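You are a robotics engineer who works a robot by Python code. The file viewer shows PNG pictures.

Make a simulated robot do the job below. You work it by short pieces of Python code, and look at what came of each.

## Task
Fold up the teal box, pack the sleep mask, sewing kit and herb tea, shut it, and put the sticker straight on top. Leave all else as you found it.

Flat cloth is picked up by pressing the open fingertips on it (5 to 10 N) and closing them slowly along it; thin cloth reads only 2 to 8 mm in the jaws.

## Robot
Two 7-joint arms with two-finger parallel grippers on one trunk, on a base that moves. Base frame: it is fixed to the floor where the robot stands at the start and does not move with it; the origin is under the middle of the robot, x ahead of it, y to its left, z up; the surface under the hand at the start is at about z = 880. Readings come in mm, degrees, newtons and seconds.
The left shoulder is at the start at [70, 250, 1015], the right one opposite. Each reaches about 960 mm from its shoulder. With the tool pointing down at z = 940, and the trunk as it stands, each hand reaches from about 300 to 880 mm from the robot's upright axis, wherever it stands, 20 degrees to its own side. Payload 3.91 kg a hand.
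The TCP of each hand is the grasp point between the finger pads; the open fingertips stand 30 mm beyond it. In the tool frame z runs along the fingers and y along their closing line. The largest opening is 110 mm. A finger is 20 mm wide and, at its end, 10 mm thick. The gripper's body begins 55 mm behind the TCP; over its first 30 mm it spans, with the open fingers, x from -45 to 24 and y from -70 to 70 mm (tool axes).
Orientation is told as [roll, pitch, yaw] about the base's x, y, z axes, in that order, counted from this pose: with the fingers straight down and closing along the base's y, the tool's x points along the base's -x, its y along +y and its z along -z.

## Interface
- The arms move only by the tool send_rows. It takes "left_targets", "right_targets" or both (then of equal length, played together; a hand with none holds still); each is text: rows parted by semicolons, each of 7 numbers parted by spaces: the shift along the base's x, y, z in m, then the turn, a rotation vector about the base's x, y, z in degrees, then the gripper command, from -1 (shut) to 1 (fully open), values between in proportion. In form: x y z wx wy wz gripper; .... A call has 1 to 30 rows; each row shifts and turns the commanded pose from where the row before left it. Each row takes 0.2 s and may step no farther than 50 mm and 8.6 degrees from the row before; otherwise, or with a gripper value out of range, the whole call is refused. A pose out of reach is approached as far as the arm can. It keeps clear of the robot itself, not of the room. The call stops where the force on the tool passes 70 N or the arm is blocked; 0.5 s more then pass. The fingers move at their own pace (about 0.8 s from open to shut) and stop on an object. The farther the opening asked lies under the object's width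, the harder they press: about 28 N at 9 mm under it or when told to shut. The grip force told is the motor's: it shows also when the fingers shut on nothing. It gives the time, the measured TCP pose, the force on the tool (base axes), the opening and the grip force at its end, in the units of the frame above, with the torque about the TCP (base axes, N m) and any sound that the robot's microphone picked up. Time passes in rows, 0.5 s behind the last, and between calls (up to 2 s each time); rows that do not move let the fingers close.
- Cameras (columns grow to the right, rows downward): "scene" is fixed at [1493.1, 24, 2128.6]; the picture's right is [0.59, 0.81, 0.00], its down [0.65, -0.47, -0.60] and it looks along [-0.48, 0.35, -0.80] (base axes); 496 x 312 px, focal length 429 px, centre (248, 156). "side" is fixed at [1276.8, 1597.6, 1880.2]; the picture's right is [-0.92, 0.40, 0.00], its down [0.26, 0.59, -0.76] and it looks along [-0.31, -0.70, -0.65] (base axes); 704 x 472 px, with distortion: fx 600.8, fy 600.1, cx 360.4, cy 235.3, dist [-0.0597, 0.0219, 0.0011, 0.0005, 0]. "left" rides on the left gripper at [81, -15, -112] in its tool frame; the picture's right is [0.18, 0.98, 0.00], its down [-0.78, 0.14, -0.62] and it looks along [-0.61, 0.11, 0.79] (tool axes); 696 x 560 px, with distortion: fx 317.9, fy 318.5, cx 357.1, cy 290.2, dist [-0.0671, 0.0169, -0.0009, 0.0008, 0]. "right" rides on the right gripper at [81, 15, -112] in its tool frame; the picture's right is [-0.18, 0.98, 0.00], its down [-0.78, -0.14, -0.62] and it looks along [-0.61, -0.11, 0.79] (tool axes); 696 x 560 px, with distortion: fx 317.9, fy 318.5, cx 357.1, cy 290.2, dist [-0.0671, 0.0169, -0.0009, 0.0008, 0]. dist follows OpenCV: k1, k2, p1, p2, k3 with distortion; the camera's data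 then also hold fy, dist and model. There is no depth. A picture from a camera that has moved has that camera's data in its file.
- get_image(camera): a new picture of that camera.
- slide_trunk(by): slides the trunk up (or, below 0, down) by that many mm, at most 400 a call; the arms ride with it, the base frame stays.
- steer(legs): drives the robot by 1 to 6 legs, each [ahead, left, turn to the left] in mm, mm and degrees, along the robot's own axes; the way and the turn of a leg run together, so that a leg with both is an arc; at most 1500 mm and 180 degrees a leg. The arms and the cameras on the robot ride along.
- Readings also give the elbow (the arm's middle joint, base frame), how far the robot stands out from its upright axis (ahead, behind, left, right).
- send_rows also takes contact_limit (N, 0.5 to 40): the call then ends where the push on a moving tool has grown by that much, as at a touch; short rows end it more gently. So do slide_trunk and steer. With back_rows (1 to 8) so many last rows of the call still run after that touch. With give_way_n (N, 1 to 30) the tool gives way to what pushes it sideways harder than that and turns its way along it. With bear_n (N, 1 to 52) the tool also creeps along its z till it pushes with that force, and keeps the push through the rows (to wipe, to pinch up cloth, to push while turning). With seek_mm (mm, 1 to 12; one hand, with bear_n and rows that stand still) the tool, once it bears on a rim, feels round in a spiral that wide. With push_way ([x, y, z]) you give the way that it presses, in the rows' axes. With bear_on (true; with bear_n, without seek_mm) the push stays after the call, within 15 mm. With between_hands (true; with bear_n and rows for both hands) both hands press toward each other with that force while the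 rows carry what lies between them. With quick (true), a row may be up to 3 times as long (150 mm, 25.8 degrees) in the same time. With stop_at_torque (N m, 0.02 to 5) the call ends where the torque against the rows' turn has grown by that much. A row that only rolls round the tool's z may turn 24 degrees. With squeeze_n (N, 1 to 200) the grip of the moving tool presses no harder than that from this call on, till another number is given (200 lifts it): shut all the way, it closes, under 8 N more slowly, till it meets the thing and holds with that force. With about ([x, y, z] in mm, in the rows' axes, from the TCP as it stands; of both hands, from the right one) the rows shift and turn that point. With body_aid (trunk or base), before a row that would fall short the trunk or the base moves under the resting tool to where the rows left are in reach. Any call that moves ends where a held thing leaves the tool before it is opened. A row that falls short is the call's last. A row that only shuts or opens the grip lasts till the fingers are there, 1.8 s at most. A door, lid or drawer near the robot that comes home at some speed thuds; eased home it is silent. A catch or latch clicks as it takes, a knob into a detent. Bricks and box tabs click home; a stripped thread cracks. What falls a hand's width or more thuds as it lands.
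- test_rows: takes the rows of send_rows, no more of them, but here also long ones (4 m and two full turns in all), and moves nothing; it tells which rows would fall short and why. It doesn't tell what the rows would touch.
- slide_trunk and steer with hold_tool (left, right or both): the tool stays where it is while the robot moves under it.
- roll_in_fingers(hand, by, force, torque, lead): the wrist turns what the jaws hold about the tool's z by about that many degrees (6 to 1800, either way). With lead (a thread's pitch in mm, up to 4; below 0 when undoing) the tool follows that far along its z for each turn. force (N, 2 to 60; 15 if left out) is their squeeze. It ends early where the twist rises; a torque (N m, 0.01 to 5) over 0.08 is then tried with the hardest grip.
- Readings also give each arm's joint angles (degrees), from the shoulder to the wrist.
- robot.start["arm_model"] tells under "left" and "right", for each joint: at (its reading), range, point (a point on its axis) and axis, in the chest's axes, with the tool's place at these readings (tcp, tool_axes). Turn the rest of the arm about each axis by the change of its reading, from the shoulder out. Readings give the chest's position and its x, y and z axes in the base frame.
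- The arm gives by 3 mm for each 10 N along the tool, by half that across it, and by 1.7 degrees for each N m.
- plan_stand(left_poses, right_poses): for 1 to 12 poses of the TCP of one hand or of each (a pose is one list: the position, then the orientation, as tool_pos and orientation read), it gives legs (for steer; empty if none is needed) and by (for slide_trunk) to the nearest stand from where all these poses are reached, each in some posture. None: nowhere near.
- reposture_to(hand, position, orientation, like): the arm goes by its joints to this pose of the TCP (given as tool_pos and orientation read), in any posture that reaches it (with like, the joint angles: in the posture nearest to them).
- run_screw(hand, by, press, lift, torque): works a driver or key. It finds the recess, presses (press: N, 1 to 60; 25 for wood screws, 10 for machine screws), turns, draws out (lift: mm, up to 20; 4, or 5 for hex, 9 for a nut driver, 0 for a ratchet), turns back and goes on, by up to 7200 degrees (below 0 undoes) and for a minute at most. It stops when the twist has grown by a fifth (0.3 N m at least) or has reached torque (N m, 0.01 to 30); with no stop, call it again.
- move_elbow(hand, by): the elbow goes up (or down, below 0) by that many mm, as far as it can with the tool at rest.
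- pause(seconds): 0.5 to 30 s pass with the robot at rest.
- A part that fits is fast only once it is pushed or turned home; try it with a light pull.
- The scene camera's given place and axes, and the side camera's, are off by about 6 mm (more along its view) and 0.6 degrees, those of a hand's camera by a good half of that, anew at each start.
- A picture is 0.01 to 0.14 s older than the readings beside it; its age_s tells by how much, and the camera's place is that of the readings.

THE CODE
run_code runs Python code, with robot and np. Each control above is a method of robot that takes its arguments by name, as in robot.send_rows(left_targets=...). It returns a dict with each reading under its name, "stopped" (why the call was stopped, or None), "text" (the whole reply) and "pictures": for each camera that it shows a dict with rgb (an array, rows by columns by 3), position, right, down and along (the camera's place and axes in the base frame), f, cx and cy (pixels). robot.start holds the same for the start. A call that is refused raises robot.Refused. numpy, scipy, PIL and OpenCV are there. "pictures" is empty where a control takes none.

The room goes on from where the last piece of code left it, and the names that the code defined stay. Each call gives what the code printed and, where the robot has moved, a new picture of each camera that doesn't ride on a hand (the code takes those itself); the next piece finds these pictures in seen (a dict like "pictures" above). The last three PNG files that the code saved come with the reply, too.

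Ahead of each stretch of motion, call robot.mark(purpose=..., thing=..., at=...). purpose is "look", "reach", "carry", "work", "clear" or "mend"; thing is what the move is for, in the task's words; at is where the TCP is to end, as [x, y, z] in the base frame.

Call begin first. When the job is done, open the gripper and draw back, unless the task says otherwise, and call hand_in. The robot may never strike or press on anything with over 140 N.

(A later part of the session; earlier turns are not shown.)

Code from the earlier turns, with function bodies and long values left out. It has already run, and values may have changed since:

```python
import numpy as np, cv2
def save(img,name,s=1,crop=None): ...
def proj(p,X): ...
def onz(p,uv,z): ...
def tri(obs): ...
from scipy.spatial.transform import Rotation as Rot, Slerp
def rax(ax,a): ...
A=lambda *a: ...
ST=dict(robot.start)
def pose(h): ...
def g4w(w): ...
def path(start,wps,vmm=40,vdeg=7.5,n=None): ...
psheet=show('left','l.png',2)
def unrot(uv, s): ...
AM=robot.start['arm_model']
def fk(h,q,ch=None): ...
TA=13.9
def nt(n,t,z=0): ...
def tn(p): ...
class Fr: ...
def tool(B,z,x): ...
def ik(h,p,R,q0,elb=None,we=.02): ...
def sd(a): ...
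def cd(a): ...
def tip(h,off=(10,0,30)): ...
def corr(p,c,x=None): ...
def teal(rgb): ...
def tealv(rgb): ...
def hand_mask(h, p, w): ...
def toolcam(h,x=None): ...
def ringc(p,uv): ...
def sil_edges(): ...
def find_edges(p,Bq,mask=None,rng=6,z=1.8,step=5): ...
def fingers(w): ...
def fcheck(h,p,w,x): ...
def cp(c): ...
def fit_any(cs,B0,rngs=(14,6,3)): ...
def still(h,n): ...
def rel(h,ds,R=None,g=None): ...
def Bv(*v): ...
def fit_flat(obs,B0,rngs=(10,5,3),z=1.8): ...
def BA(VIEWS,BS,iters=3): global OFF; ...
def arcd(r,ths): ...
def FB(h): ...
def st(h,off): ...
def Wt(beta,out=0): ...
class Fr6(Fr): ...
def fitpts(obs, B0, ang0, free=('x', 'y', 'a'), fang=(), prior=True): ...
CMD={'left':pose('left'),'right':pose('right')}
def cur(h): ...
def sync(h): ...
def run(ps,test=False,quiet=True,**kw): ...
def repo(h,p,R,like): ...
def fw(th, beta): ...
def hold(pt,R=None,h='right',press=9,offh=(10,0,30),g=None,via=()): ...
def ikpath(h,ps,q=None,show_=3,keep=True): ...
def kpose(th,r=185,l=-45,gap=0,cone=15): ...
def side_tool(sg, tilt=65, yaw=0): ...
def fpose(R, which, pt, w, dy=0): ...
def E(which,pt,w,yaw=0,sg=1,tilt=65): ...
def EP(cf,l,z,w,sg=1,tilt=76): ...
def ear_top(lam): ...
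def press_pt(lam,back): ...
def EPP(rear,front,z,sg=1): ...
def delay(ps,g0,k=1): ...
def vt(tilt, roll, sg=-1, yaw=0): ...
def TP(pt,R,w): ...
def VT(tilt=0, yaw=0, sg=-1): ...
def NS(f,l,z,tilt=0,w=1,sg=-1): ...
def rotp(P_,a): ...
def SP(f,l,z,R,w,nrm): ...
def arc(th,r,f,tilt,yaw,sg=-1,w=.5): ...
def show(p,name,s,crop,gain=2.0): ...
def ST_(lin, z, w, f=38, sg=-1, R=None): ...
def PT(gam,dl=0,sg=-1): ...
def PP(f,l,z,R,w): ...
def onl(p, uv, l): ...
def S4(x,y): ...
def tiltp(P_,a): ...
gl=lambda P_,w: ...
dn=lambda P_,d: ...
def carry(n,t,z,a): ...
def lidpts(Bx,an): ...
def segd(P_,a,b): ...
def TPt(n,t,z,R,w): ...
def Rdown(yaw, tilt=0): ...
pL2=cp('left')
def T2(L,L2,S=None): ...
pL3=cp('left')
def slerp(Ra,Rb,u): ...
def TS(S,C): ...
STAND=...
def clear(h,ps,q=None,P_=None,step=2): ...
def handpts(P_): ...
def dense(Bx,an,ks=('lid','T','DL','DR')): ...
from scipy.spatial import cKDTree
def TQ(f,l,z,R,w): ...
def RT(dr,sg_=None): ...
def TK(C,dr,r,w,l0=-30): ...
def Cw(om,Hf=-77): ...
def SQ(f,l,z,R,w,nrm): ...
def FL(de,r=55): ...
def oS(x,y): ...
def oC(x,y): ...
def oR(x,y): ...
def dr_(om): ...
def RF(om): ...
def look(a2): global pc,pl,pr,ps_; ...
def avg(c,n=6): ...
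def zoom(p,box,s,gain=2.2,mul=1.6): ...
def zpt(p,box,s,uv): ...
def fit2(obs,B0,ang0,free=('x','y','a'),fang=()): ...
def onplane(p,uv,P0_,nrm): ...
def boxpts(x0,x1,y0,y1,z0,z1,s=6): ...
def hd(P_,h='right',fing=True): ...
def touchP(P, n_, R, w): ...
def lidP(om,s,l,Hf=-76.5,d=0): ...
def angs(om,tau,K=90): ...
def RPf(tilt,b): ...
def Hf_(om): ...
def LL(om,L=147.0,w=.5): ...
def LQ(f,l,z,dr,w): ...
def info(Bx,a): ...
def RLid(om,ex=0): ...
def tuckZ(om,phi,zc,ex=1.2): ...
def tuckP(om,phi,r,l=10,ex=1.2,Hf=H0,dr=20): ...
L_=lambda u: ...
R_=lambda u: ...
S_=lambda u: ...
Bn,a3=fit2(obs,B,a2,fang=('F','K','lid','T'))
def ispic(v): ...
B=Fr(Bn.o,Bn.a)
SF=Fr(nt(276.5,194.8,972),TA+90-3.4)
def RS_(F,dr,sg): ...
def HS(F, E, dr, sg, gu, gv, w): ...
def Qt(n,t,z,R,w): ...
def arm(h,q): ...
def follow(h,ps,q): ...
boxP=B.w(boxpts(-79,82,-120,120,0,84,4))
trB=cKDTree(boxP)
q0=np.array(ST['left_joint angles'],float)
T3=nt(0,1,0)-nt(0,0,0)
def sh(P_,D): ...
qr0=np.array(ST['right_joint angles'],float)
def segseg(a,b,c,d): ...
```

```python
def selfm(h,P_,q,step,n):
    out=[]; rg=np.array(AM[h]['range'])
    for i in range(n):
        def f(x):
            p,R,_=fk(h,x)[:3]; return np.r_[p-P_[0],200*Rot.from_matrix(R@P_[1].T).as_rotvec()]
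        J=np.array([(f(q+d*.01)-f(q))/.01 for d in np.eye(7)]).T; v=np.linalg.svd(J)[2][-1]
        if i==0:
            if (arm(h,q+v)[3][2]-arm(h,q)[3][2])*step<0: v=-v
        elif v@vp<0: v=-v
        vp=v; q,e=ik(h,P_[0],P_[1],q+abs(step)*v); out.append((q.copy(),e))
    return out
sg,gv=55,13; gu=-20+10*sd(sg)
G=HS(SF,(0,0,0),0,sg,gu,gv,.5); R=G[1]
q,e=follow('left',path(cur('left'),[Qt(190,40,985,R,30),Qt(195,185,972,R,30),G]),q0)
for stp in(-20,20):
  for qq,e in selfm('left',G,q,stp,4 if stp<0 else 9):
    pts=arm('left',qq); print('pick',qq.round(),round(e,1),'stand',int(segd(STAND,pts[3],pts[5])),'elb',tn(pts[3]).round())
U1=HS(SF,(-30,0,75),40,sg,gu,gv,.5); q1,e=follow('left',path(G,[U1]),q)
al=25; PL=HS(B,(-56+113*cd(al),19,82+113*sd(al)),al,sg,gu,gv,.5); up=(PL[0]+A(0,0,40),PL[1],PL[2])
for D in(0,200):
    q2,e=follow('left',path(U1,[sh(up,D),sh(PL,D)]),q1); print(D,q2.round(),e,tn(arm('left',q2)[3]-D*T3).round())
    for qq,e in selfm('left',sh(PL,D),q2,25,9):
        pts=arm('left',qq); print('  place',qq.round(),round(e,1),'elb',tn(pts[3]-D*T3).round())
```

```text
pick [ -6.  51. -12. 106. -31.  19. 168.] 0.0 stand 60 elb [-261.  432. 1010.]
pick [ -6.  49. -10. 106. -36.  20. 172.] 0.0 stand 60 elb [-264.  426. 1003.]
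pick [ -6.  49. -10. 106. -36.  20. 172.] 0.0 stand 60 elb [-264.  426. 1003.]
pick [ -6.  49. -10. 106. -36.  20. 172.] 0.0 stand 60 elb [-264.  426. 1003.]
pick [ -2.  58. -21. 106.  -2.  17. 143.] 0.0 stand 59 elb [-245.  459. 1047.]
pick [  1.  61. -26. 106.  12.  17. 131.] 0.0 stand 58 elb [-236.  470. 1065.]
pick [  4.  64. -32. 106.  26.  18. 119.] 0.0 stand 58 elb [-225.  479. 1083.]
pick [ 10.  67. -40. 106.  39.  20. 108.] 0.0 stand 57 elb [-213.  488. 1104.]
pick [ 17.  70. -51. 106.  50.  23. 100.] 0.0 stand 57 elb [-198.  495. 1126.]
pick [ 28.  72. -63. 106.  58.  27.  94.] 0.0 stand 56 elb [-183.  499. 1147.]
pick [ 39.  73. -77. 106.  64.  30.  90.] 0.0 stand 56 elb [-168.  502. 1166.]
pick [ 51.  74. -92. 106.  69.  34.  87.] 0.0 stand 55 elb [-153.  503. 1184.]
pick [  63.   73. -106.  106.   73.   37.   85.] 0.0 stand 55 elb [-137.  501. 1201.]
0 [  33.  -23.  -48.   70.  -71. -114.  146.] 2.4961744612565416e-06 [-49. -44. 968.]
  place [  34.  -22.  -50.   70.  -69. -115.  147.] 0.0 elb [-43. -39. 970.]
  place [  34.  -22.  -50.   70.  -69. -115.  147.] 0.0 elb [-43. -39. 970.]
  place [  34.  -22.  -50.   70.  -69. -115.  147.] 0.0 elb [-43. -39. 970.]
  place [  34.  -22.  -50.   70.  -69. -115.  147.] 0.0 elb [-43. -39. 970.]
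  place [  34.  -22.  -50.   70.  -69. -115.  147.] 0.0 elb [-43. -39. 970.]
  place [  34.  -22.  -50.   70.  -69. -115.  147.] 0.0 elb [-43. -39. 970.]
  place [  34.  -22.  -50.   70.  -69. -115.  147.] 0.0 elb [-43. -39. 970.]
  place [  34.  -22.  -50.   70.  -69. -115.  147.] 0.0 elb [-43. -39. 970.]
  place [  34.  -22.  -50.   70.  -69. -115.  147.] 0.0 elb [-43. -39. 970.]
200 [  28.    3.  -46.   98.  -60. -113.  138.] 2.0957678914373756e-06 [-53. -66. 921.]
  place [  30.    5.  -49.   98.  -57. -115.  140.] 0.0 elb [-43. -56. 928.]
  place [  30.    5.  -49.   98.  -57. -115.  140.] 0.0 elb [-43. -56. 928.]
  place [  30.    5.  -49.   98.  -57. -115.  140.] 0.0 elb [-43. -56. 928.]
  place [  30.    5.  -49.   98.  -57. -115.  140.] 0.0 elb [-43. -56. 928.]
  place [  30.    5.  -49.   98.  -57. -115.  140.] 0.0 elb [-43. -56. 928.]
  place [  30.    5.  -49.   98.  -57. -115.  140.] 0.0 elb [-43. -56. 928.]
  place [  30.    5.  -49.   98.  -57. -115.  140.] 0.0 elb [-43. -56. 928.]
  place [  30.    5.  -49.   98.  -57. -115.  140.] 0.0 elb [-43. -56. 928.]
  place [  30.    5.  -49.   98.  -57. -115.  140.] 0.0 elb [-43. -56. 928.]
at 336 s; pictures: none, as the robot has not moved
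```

```python
rng=np.random.default_rng(0)
def multi(h,P_,n=60,D=0,showk=7):
    rg=np.array(AM[h]['range']); S_=[]
    for i in range(n):
        q,e=ik(h,P_[0],P_[1],rng.uniform(rg[:,0]*.8,rg[:,1]*.8))
        if e<.5:
            pts=arm(h,q); S_.append((q,tn(pts[3]-D*T3),np.min(np.minimum(q-rg[:,0],rg[:,1]-q))))
    S_=[s for s in S_ if s[2]>6]; S_.sort(key=lambda s:s[1][2])
    for s in S_[::max(1,len(S_)//showk)]: print('   ',s[0].round(),'elb',s[1].round(),'margin',round(s[2]))
for D in(0,150,300):
    print('left place D',D); multi('left',sh(PL,D),D=D)
def RR_(F,dr,sg,flip):
    R=RS_(F,dr,sg); return R@np.diag([-1,-1,1]) if flip else R
def HR(F,E,dr,sg,gu,gv,w,flip):
    u=A(cd(dr),0,sd(dr)); R=RR_(F,dr,sg,flip); return (F.w(A(*E)+gu*u+A(0,gv,0))-R@A(0,0,30),R,g4w(w))
print(ST['right_joint angles'],AM['right']['range'])
for flip in(0,1):
    print('right pick flip',flip); multi('right',HR(SF,(0,0,0),0,90,-10,19,.5,flip))
    print('right place flip',flip); multi('right',HR(B,(-56+113*cd(10),19,82+113*sd(10)),10,90,-10,19,.5,flip))
```

```text
left place D 0
left place D 150
    [ 20. -14. -34.  93. -79. -99. 134.] elb [-111. -134.  909.] margin 9
    [ 20. -14. -34.  93. 102.  99. -46.] elb [-108. -131.  909.] margin 9
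    [ 19. -15. -33.  93. -79. -98. 133.] elb [-112. -136.  909.] margin 8
    [ 18. -16. -32.  93. -81. -96. 133.] elb [-119. -145.  910.] margin 7
    [  25.   -7.  -42.   93.  -70. -108.  136.] elb [-74. -88. 915.] margin 7
    [ 103.   -8. -139.   93.   69. -108. -134.] elb [ 132.  -96. 1340.] margin 7
left place D 300
    [ 14.  -6. -20. 106. -72. -86. 126.] elb [-144. -222.  885.] margin 17
    [ 13.  -7. -19. 106. -72. -85. 126.] elb [-146. -227.  885.] margin 16
    [ 14.  -4. -21. 106. -70. -88. 126.] elb [-140. -210.  885.] margin 19
    [ 15.  -1. -24. 106. -68. -91. 128.] elb [-132. -191.  886.] margin 22
    [ 16.   0. -25. 106. -67. -93. 128.] elb [-128. -182.  887.] margin 22
    [ 12. -11. -15. 106. 104.  80. -56.] elb [-156. -256.  887.] margin 12
    [ 11. -15. -12. 106. -78. -76. 123.] elb [-164. -283.  892.] margin 8
    [ 18.   4. -29. 106. 116.  97. -50.] elb [-116. -156.  892.] margin 18
    [ 11. -16. -12. 106. 101.  75. -57.] elb [-165. -287.  893.] margin 7
    [  23.   12.  -37.  106.  -56. -106.  135.] elb [ -86. -103.  911.] margin 9
    [  24.   13.  -39.  106.  -55. -107.  136.] elb [-82. -96. 915.] margin 8
    [  26.   15.  -41.  106.  -52. -109.  138.] elb [-74. -84. 922.] margin 6
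[63.7, 21.3, -63.2, 61.4, 110.3, -76.4, 126.1] [[-66.0, 170.0], [-23.0, 147.0], [-147.0, 147.0], [2.0, 144.0], [-164.0, 164.0], [-115.0, 115.0], [-172.0, 172.0]]
right pick flip 0
right place flip 0
    [  21.   -2.    3.   85.   88.  -92. -154.] elb [ -94. -365.  899.] margin 18
    [  22.  -10.   13.   85.   78. -101. -155.] elb [ -89. -310.  907.] margin 13
    [ 28.  26. -33.  85. -58.  62.  18.] elb [ -68. -539.  952.] margin 49
    [ 36.  34. -50.  85. -41.  53.   9.] elb [ -43. -585.  999.] margin 57
    [ 42.  37. -60.  85. -31.  50.   3.] elb [ -27. -603. 1028.] margin 59
    [ 52.  40. -76.  85. -14.  46.  -9.] elb [  -2. -620. 1075.] margin 59
    [  76.   39. -112.   85.   24.   48.  -35.] elb [  55. -613. 1177.] margin 35
right pick flip 1
right place flip 1
    [  21.    3.   -2.   85.  -87.   87. -154.] elb [ -95. -394.  899.] margin 18
    [  22.   -8.   11.   85. -100.   99. -155.] elb [ -91. -320.  905.] margin 15
    [  23.   17.  -19.   85.  -71.   72. -157.] elb [ -85. -483.  920.] margin 15
    [ 26.  23. -28.  85. 117. -65.  20.] elb [ -74. -522.  940.] margin 46
    [  30.   28.  -37.   85.  -55.   60. -164.] elb [ -63. -551.  962.] margin 8
    [ 38.  35. -52.  85. 141. -52.   7.] elb [ -38. -591. 1007.] margin 23
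    [  71.   40. -105.   85.   17.   46.  150.] elb [  44. -619. 1158.] margin 22
    [  82.   36. -123.   85.   35.   51.  137.] elb [  72. -599. 1210.] margin 24
    [  91.   30. -139.   85. -129.  -58.  -52.] elb [  98. -564. 1255.] margin 8
at 336 s; pictures: none, as the robot has not moved
```

```python
SGS,GV=56,13; GU=-20+10*sd(SGS)
G=HS(SF,(0,0,0),0,SGS,GU,GV,.5); RG=G[1]; print(tn(G[0]+RG@A(0,0,30)).round(1))
def ntbox(n0,n1,t0,t1,z0,z1,s=5): return np.array([nt(*x) for x in boxpts(n0,n1,t0,t1,z0,z1,s)])
DISP=np.r_[ntbox(209,333,51,168,894,971),ntbox(222,330,160,176,955,971)]; trD=cKDTree(DISP); trS=cKDTree(ntbox(248,422,268,500,880,906,8)); trBd=cKDTree(ntbox(47,445,22,192,880,895,8))
R0=cur('left')[1]
LP=path(cur('left'),[Qt(208,-95,988,slerp(R0,RG,.2),6),Qt(190,-20,986,slerp(R0,RG,.5),14),Qt(184,60,981,slerp(R0,RG,.8),22),Qt(186,135,976,RG,28),Qt(192,168,973,RG,28),Qt(204,183,972,RG,28)],vmm=38)
RPR=side_tool(1,27,-10)
p0=cur('right'); HV=TQ(-45,55,215,RPR,.5)
RPs=path(p0,[(p0[0]+A(0,0,10),p0[1],p0[2]),HV],n=8); RPs=RPs+[RPs[-1]]*(len(LP)-len(RPs))
print([(int(trD.query(hd(P_,'left'))[0].min()),int(trB.query(hd(P_,'left'))[0].min()),int(trBd.query(hd(P_,'left'))[0].min())) for P_ in LP])
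clear('left',LP+[G]); ikpath('right',RPs,show_=8)
run({'left':LP,'right':RPs},test=True);
```

```text
[262.8 183.9 972. ]
[(79, 23, 47), (61, 32, 32), (62, 40, 28), (39, 48, 25), (18, 69, 22), (18, 95, 19), (17, 125, 15), (14, 156, 12), (13, 183, 25)]
(0, 224, 216, 362, [-166, 331, 935])
(2, 276, 225, 294, [-218, 384, 965])
(4, 335, 208, 225, [-271, 416, 993])
(6, 379, 155, 155, [-310, 431, 1015])
(8, 389, 88, 88, [-313, 444, 1032])
(9, 334, 63, 64, [-256, 444, 1025])
0 [ 65.  22. -64.  63. 109. -76. 129.] e 0.0 elb [218. 385. 236.] wr [-91. 181. 248.] tcp [-53.  41. 125.]
8 [ 80.  28. -71.  82.  92. -79. 153.] e 0.0 elb [208. 428. 331.] wr [-28. 153. 411.] tcp [-43.  68. 242.]
9 rows; every row is in reach
at 336 s; pictures: scene, side
```

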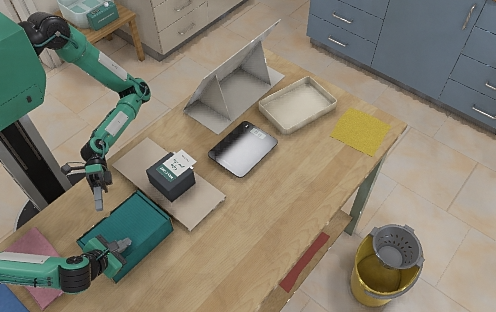

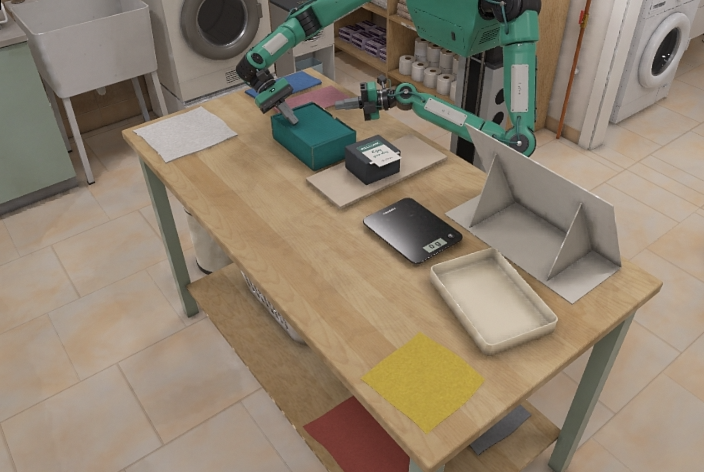

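```python
LP=path(cur('left'),[Qt(206,-95,988,slerp(R0,RG,.2),6),Qt(186,-20,987,slerp(R0,RG,.5),14),Qt(178,60,984,slerp(R0,RG,.8),22),Qt(178,135,980,RG,28),Qt(185,170,975,RG,28),Qt(198,183,972,RG,28)],n=11)
RPs=path(p0,[(p0[0]+A(0,0,10),p0[1],p0[2]),HV],n=9); RPs=RPs+[RPs[-1]]*(len(LP)-len(RPs))
robot.mark(purpose='reach',thing='sticker',at=G[0].round().tolist())
r=run({'left':LP,'right':RPs})
print(tn(tip('left',(0,0,30))).round(1),ST['left_wrist_force'],tn(A(*ST['left_elbow'])).round(),ST['left_joint angles'],ST['chest position'])
pl,pr,ps_,pc=avg('left',3),avg('right',2),avg('side',3),avg('scene',3)
show(pl,'l.png',1.6,None,1.3); show(pr,'r.png',1.5,None,1.3); save(zoom(ps_,(250,60,600,260),3.5,1.0,1.4),'s.png')
```

```text
[195.1 218.8 981.2] [0.3, -0.2, 0.4] [-319.  445. 1034.] [-20.0, 53.3, -5.3, 115.4, -15.8, 16.1, 151.1] [152.7, -87.9, 1266.7]
at 339 s; pictures: scene, side, l.png, r.png, s.png
```

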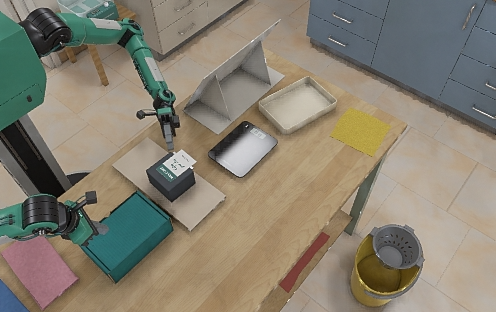

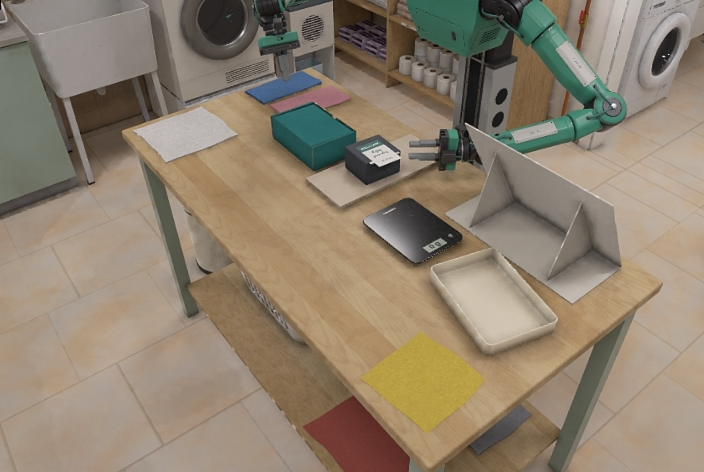

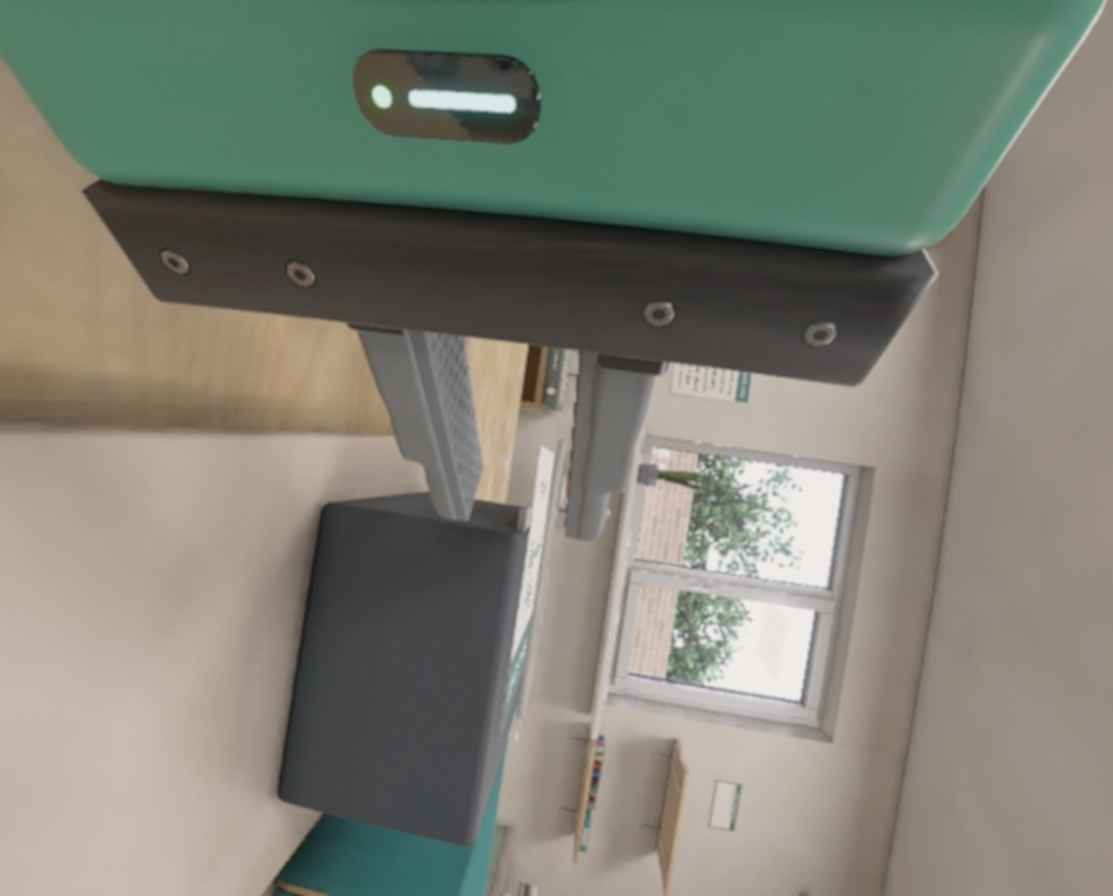

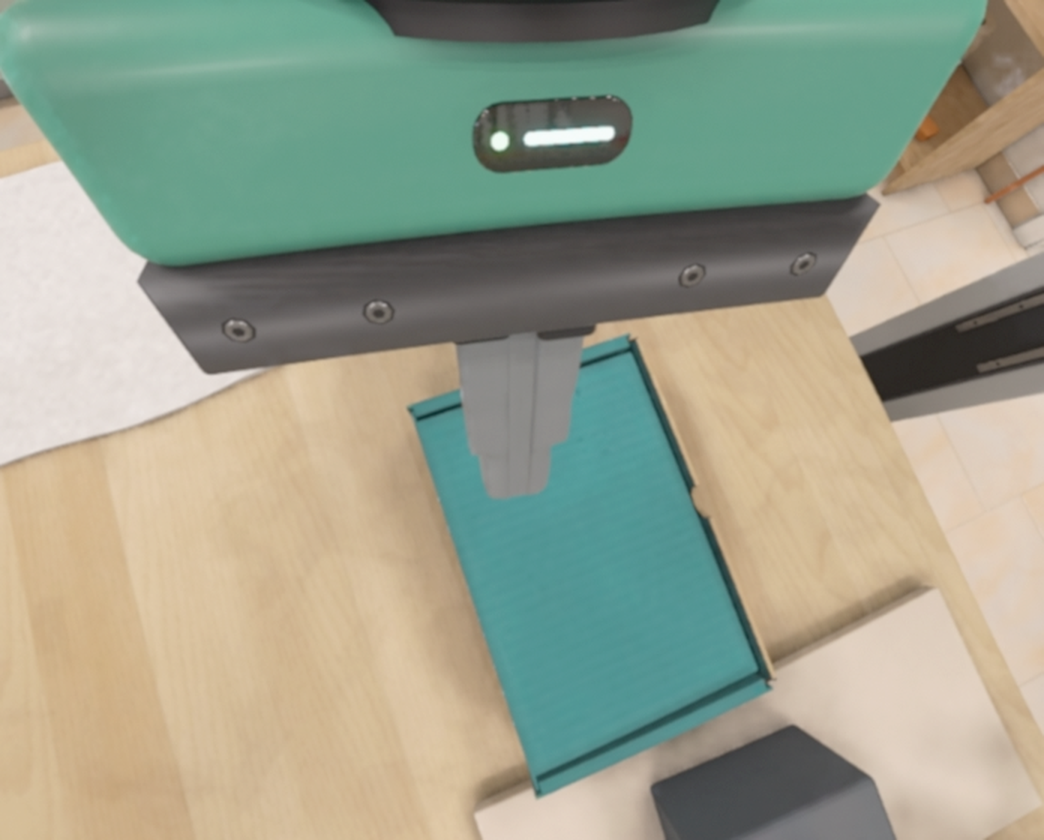

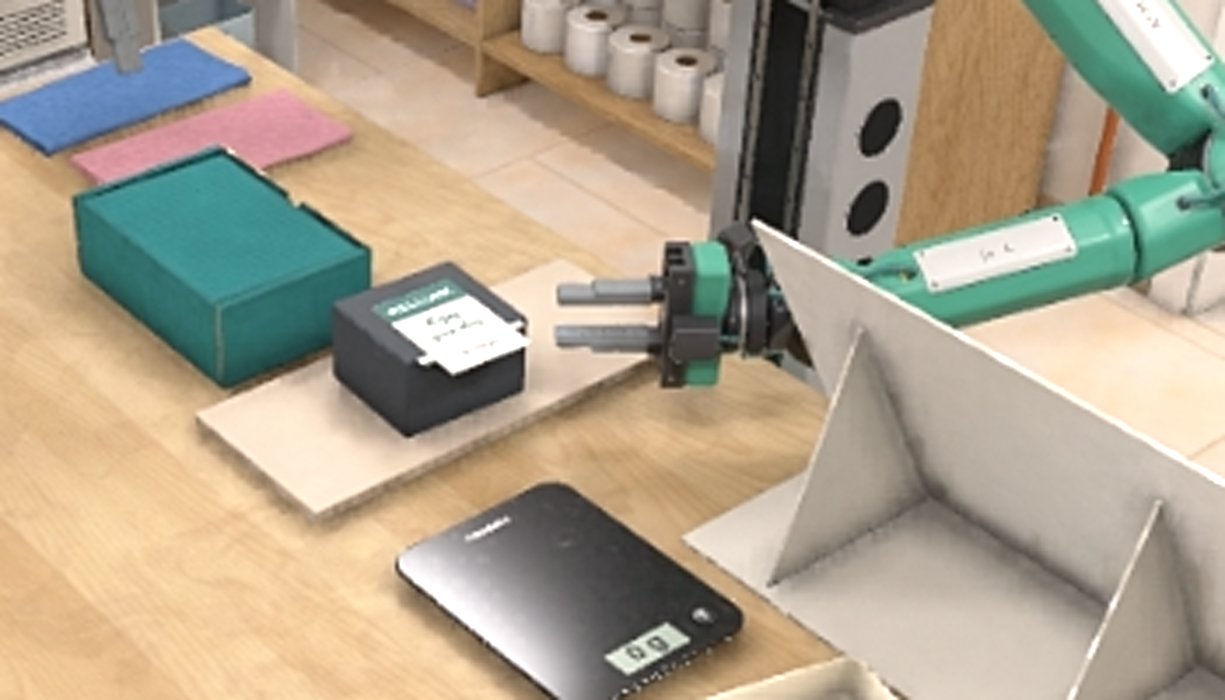

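```python
print(r['text'])
print('target',LP[-1][0].round(1),'meas',ST['left_tool_pos'],'rot err',np.degrees(Rot.from_matrix(pose('left')[1]@RG.T).as_rotvec()).round(2))
print('right target',RPs[-1][0].round(1),ST['right_tool_pos'])
print(tn(np.array(pl['position'])), tn(pose('left')[0]+pose('left')[1]@A(81,-15,-112)))
print([tn(P_[0]).round().tolist() for P_ in LP])
```

```text
t: 339.4
left_tool_pos: [558.6, 343.0, 970.3]
left_orientation: [-90.2, 0.0, 66.4]
left_wrist_force: [0.3, -0.2, 0.4]
left_moment: [0.04, -0.01, 0.02]
left_width: 28.1
left_grip_force: 0.0
left_joint angles: [-20.0, 53.3, -5.3, 115.4, -15.8, 16.1, 151.1]
left_elbow: [19.1, 462.9, 1033.9]
right_tool_pos: [830.7, 3.9, 1120.0]
right_orientation: [0.2, 26.8, -87.4]
right_wrist_force: [0.6, 1.0, 0.0]
right_moment: [-0.01, 0.04, -0.02]
right_width: 0.0
right_grip_force: 21.7
right_joint angles: [80.3, 29.4, -71.2, 83.8, 91.6, -78.6, 153.4]
right_elbow: [666.8, -404.1, 1212.3]
left joints allow a turn about the tool's z of: [360.0, -80.0]
right joints allow a turn about the tool's z of: [20.0, -320.0]
trunk travel left (down, up): [-702.0, 238.0]
robot x, y, heading: [150.0, -90.4, 14.1]
stands out: [738.0, 290.0, 656.0, 512.0]
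chest position: [152.7, -87.9, 1266.7]
chest axes: [[0.9706, 0.2405, -0.0031], [-0.2405, 0.9706, -0.0009], [0.0028, 0.0016, 1.0]]
stops so far: 1, the hardest at 88 N
target [556.6 345.  972. ] meas [558.6, 343.0, 970.3] rot err [-84.19 -45.44  46.76]
right target [ 830.8    5.1 1121.7] [830.7, 3.9, 1120.0]
[ 42.79636253 200.41020354 990.06863491] [  69.38705571  115.78294131 1004.27498994]
[[188.0, -91.0, 990.0], [178.0, -62.0, 990.0], [170.0, -33.0, 989.0], [162.0, -4.0, 989.0], [159.0, 27.0, 987.0], [156.0, 57.0, 986.0], [154.0, 87.0, 984.0], [154.0, 117.0, 982.0], [154.0, 147.0, 980.0], [159.0, 177.0, 977.0], [174.0, 201.0, 972.0]]
at 339 s; pictures: none, as the robot has not moved
```

```python
R0=np.diag([-1.,1,-1])
for h,P_ in(('left',LP[-1]),('right',RPs[-1])):
    p,R=P_[:2]; m,Rm=pose(h); print(h,(m-p).round(1),np.degrees(Rot.from_matrix(Rm@R.T).as_rotvec()).round(2))
    CMD[h]=(p+.35*(m-p),Rot.from_rotvec(.35*Rot.from_matrix(Rm@R.T).as_rotvec()).as_matrix()@R)
print(tn(tip('left',(0,0,30))).round(1))
pl,pr=avg('left',4),avg('right',3)
print(tn(np.array(pl['position'])), tn(pose('left')[0]+pose('left')[1]@A(81,-15,-112)))
save(zoom(pl,(280,250,400,480),5,1.2,1.1),'l.png')
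save(zoom(pr,(250,200,550,550),3,1.2,1.3),'r.png')
```

```text
left [ 2.  -2.  -1.7] [-0.08 -0.18 -0.1 ]
right [-0.1 -1.2 -1.7] [-0.19 -0.19 -0.24]
[199.4 180.5 970.4]
[ 42.79636253 200.41020354 990.06863491] [ 37.43419686 202.71548736 984.90895566]
at 339 s; pictures: l.png, r.png
```

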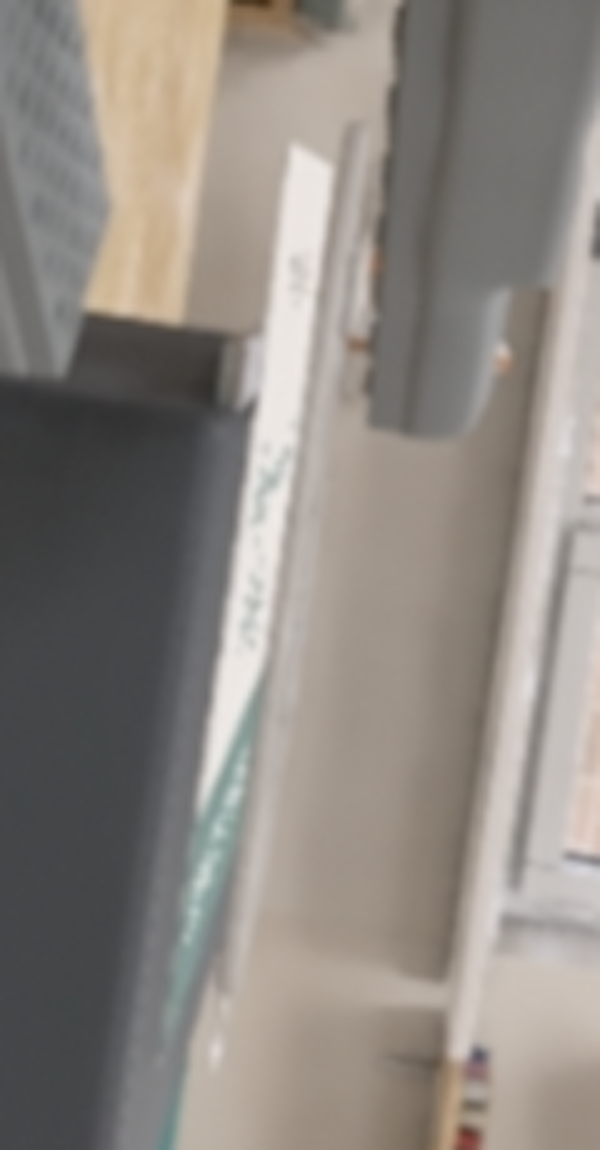

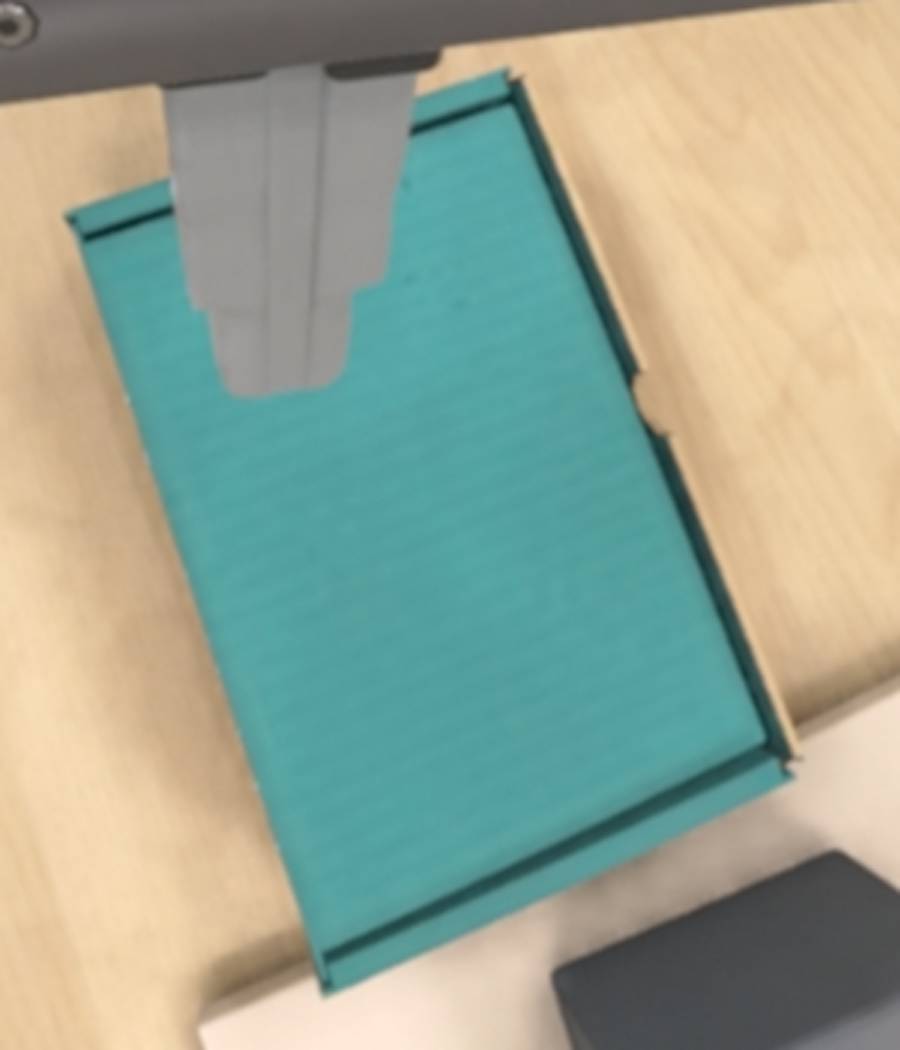

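```python
L_=lambda u:zpt(pl,(280,250),5,u)
Xn,e1=tri([(pl,L_((292,143))),(pL2,unrot((160,731),1.6))]); Xf,e2=tri([(pl,L_((332,165))),(pL3,unrot((192,743),1.6))])
print('near',tn(Xn).round(1),e1,SF.b(Xn).round(1),'far',tn(Xf).round(1),e2,SF.b(Xf).round(1),'width',np.linalg.norm(Xn-Xf).round(1))
for nm,u in [('edge',(262,330)),('edge',(225,660)),('edge',(197,825)),('top',(165,1058))]:
    print(nm,SF.b(onplane(pl,L_(u),Xn,SF.R[:,1])).round(1))
for nm,u in [('bar outer top',(245,337)),('bar outer low',(222,335)),('bar in',(245,405))]:
    print(nm,SF.b(onplane(pl,L_(u),SF.w((0,50,0)),SF.R[:,1])).round(1))
print('bar far',SF.b(onz(pL3,[unrot(u,1.6) for u in [(366,702),(410,710),(337,778)]],970)).round(1))
print('top far',SF.b(onz(pL2,[unrot((216,371),1.6)],Xn[2])).round(1))
# fingertips as the camera sees them
p,R=pose('left')
print('finger check',[( (A(695,559)-proj(pl,p+R@A(10,y,30))-A(280,250)+.5)*5-.5).round() for y in(-14,14)])
R_=lambda u:zpt(pr,(250,200),3,u)
obs=[(pr,R_((63,215)),'OL',-77,196,.4,1),(pr,R_((509,68)),'OL',77,196,.4,1),(pr,R_((325,996)),'OR',-77,-196,.4,1),(pr,R_((795,775)),'OR',77,-196,.4,1),(pr,R_((641,372)),'F',154.3,11,1.5,1),(pr,R_((667,432)),'F',154.3,-11,1.5,1),(pr,R_((521,79)),'F',154.3,116,1.5,1),(pr,R_((799,757)),'F',154.3,-116,1.5,1),
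(pr,R_((766,741)),'lid',-304,-107,.4,1),(pr,R_((511,105)),'lid',-304,107,.4,1),(pr,R_((326,957)),'lid',-156,-107,.4,1),(pr,R_((84,241)),'lid',-156,107,.4,1)]
Bn,a3=fit2(obs,B,dict(a3,lid=92,T=90),fang=('F','K','lid')); info(Bn,a3)
```

```text
near [239.5 197.2 970.7] [0.2, 0.2] [ 0.2 37.1 -1.3] far [314.  193.  970.4] [0.5, 0.5] [  0.4 -37.5  -1.6] width 74.6
edge [[-23.   37.1  -1.7]]
edge [[-63.3  37.1  -0.4]]
edge [[-83.6  37.1  -0.9]]
top [[-112.1   37.1   -0.7]]
bar outer top [[-23.1  50.   -2.2]]
bar outer low [[-23.3  50.   -4.9]]
bar in [[-30.8  50.   -1.1]]
bar far [[-23.8 -48.6  -2. ]
 [-31.2 -48.8  -2. ]
 [-23.9 -37.7  -2. ]]
top far [[-113.6  -39.4   -1.3]]
finger check [array([351., 424.]), array([ 63., 379.])]
pose [776.2  63.8 880. ] 192.83 pitch 0 roll 0 in B [-2.3 -0.9  0. ] {'F': 87.9, 'K': 91.7, 'lid': 91.0} 
res [[0.2, 1.9], [0.8, 1.4], [-0.7, -1.6], [-0.5, -1.4], [-0.4, 0.9], [-0.7, -1.1], [0.9, 2.5], [-0.2, -2.0], [-0.3, 0.9], [0.1, 0.5], [0.4, -0.3], [-0.1, -0.3]]
H [-76.   -1.   82.6]
C [71.9 -0.8 75.6]
tuck tip outer [70.7 -0.8  4.6]
wall top inner [76.5 -0.8 80.8]
at 339 s; pictures: none, as the robot has not moved
```

```python
Bb=Fr(Bn.o,Bn.a); B=Bb; ab=dict(a3)
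print(proj(ps_,nt(196,378,1142)).round(1),A(753,220)/3.5+A(250,60))
SF=Fr((Xn+Xf)/2,TA+90-3.3); print(tn(SF.o).round(1))
GU=-19.5+10*sd(SGS)
G=HS(SF,(0,0,0),0,SGS,GU,GV,22); RG=G[1]
LP=path(cur('left'),[G],n=4); LP+=[G]
robot.mark(purpose='reach',thing='sticker',at=G[0].round().tolist())
r=run({'left':LP})
print(SF.b(tip('left',(0,0,30))).round(1),SF.b(tip('left',(10,0,30))).round(1),ST['left_wrist_force'],tn(A(*ST['left_elbow'])).round(),ST['left_joint angles'])
clear('left',[pose('left')])
pl,ps_,pc=avg('left',3),avg('side',3),avg('scene',3)
save(zoom(pl,(230,200,460,500),3.5,1.2,1.1),'l.png'); save(zoom(ps_,(330,90,560,220),5,1.0,1.3),'s.png'); save(zoom(pc,(120,50,260,200),6,1.0,1.3),'c.png')
```

```text
[464.6 122.8] [465.14285714 122.85714286]
[276.7 195.1 970.6]
[-11.2  12.2  -2.1] [-19.5  17.8  -2.1] [0.4, 0.0, -0.6] [-256.  455. 1032.] [-4.3, 55.3, -17.2, 107.4, -11.4, 15.1, 150.6]
(0, 333, 61, 63, [-251, 450, 1032])
at 341 s; pictures: scene, side, l.png, s.png, c.png
```

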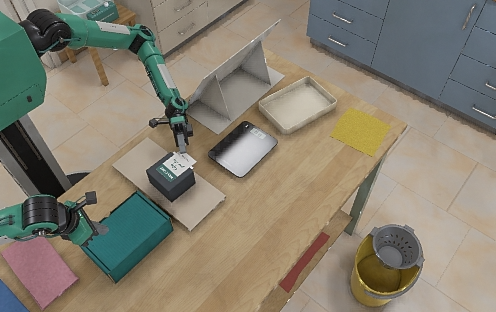

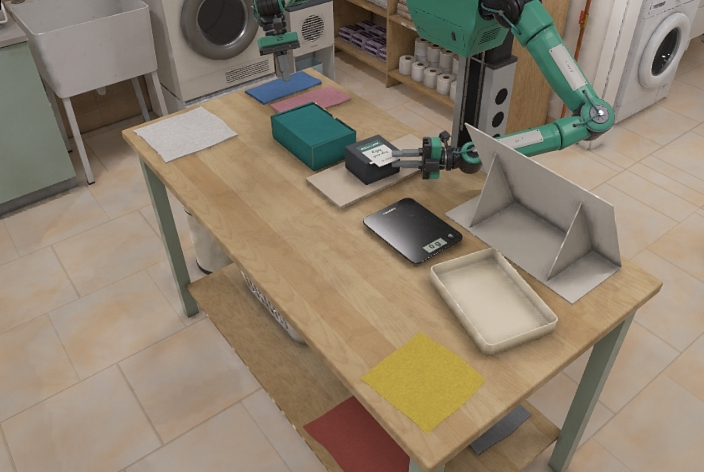

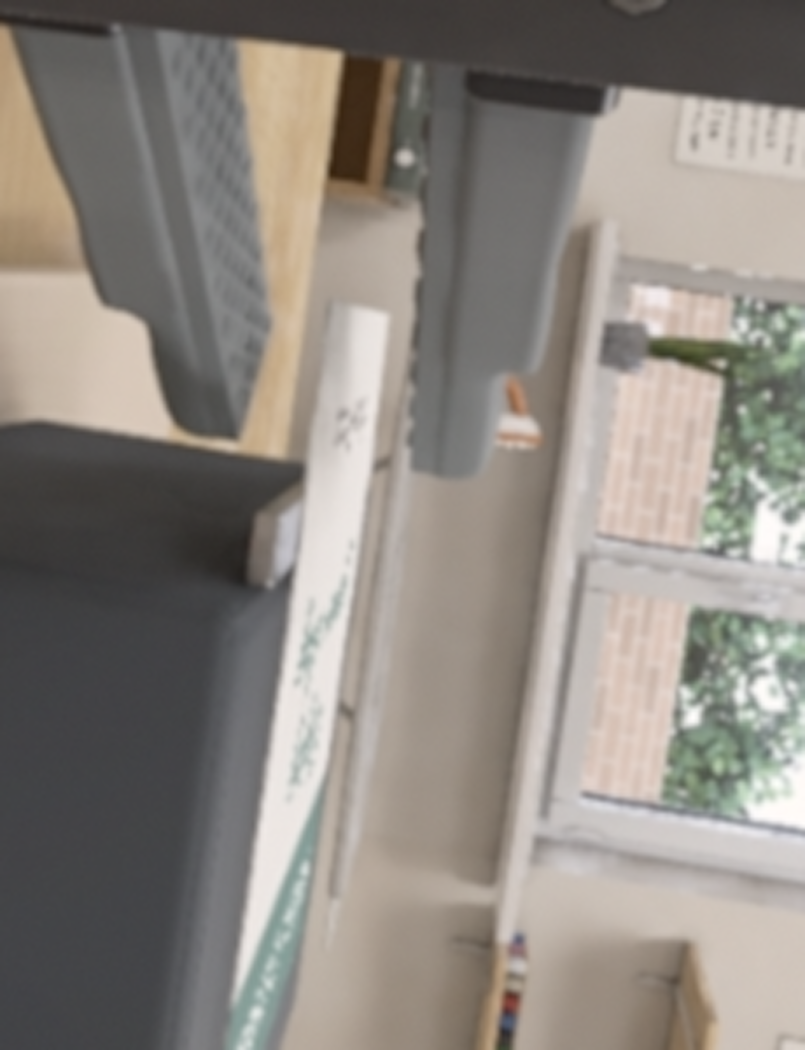

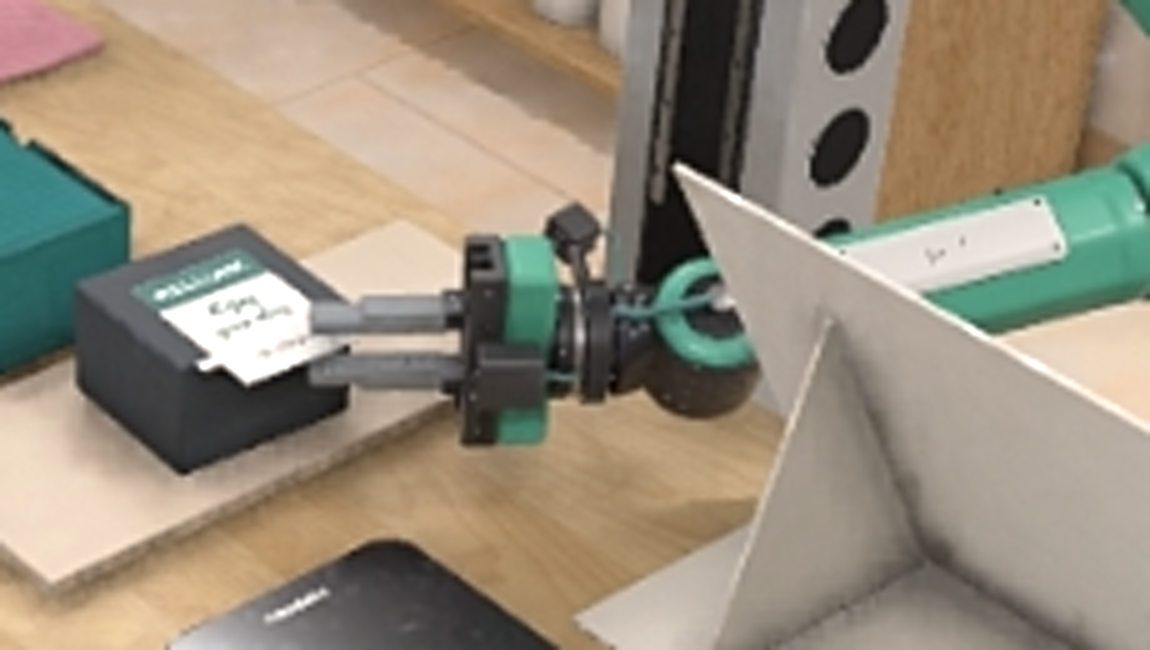

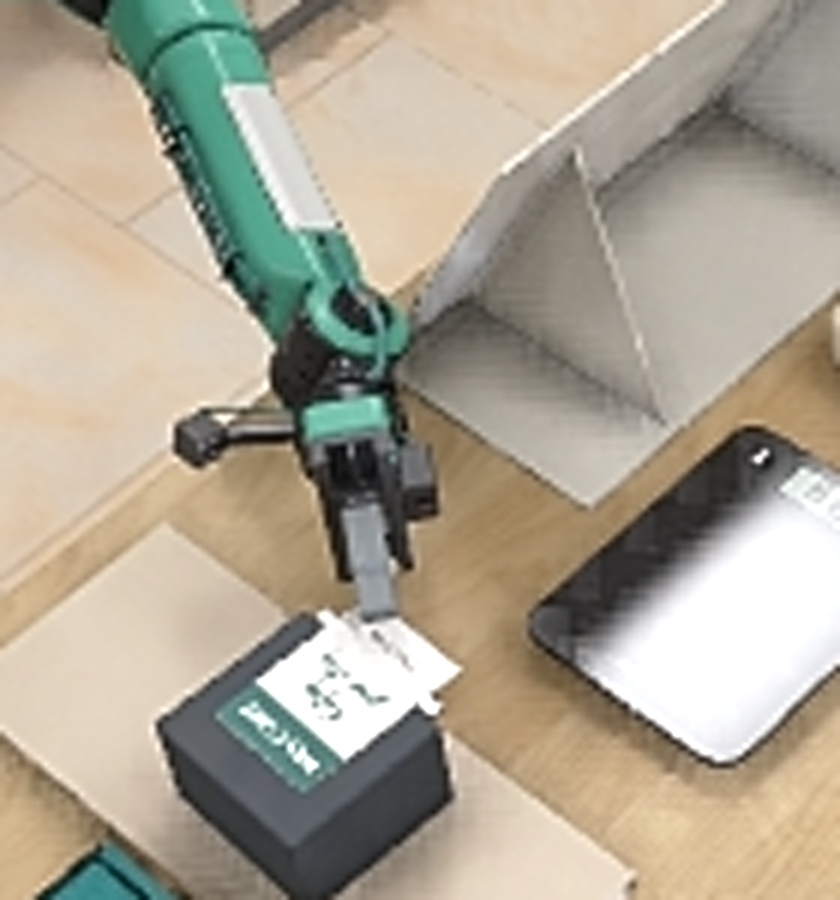

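```python
L_=lambda u:zpt(pl,(230,200),3.5,u)
print('corner',SF.b(onplane(pl,L_((330,303)),SF.w((0,37.3,0)),SF.R[:,1])).round(1),'bar',SF.b(onplane(pl,L_((272,517)),SF.w((0,49,0)),SF.R[:,1])).round(1))
m,Rm=pose('left'); corr_=G[0]-m; base_=CMD['left'][0]+corr_*A(0,0,1)+A(0,0,.4); Rc=CMD['left'][1]
Gc=(base_,Rc,g4w(22))
robot.mark(purpose='reach',thing='sticker',at=G[0].round().tolist())
r=run({'left':[Gc,gl(Gc,0),gl(Gc,0)]})
print(SF.b(tip('left',(0,0,30))).round(1),ST['left_wrist_force'],ST['left_moment'],ST['left_width'],ST['left_grip_force'])
pG,RGm=pose('left'); SFh=(RGm.T@(SF.o-pG),RGm.T@SF.R)   # sticker frame in the tool frame
def peel(a,piv=-113,P0_=None):
    p,R=Gc0; c=SF.w((piv,0,0)); Rr=SF.R@rax(A(0,1,0),-a)@SF.R.T; return (c+Rr@(p-c),Rr@R,-1.)
Gc0=CMD['left']
print(SF.b(peel(3)[0])-SF.b(Gc0[0]))
robot.mark(purpose='work',thing='sticker',at=peel(35)[0].round().tolist())
r=run({'left':[peel(1.5),peel(3),peel(4.5)]},contact_limit=5)
if r['stopped']: sync('right')
print(SF.b(tip('left',(0,0,30))).round(1),SF.R.T@np.array(ST['left_wrist_force']),SF.R.T@np.array(ST['left_moment']),ST['left_width'])
pl,ps_=avg('left',3),avg('side',3)
save(zoom(pl,(230,200,460,560),3,1.2,1.1),'l.png'); save(zoom(ps_,(330,110,460,200),8,1.0,1.2),'s.png')
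```

```text
corner [[-1.1 37.3 -0.6]] bar [[-25.2  49.   -1.8]]
[-12.5  13.5   1.6] [-0.1, -0.7, 0.3] [-0.01, -0.02, 0.01] 0.5 28.4
[-2.50761230e-01  3.55271368e-14  6.18059396e+00]
[-11.7  11.9   9.6] [-0.00631786  0.50986281 -0.8       ] [0.05098628 0.00063179 0.        ] 0.5
at 343 s; pictures: scene, side, l.png, s.png
```

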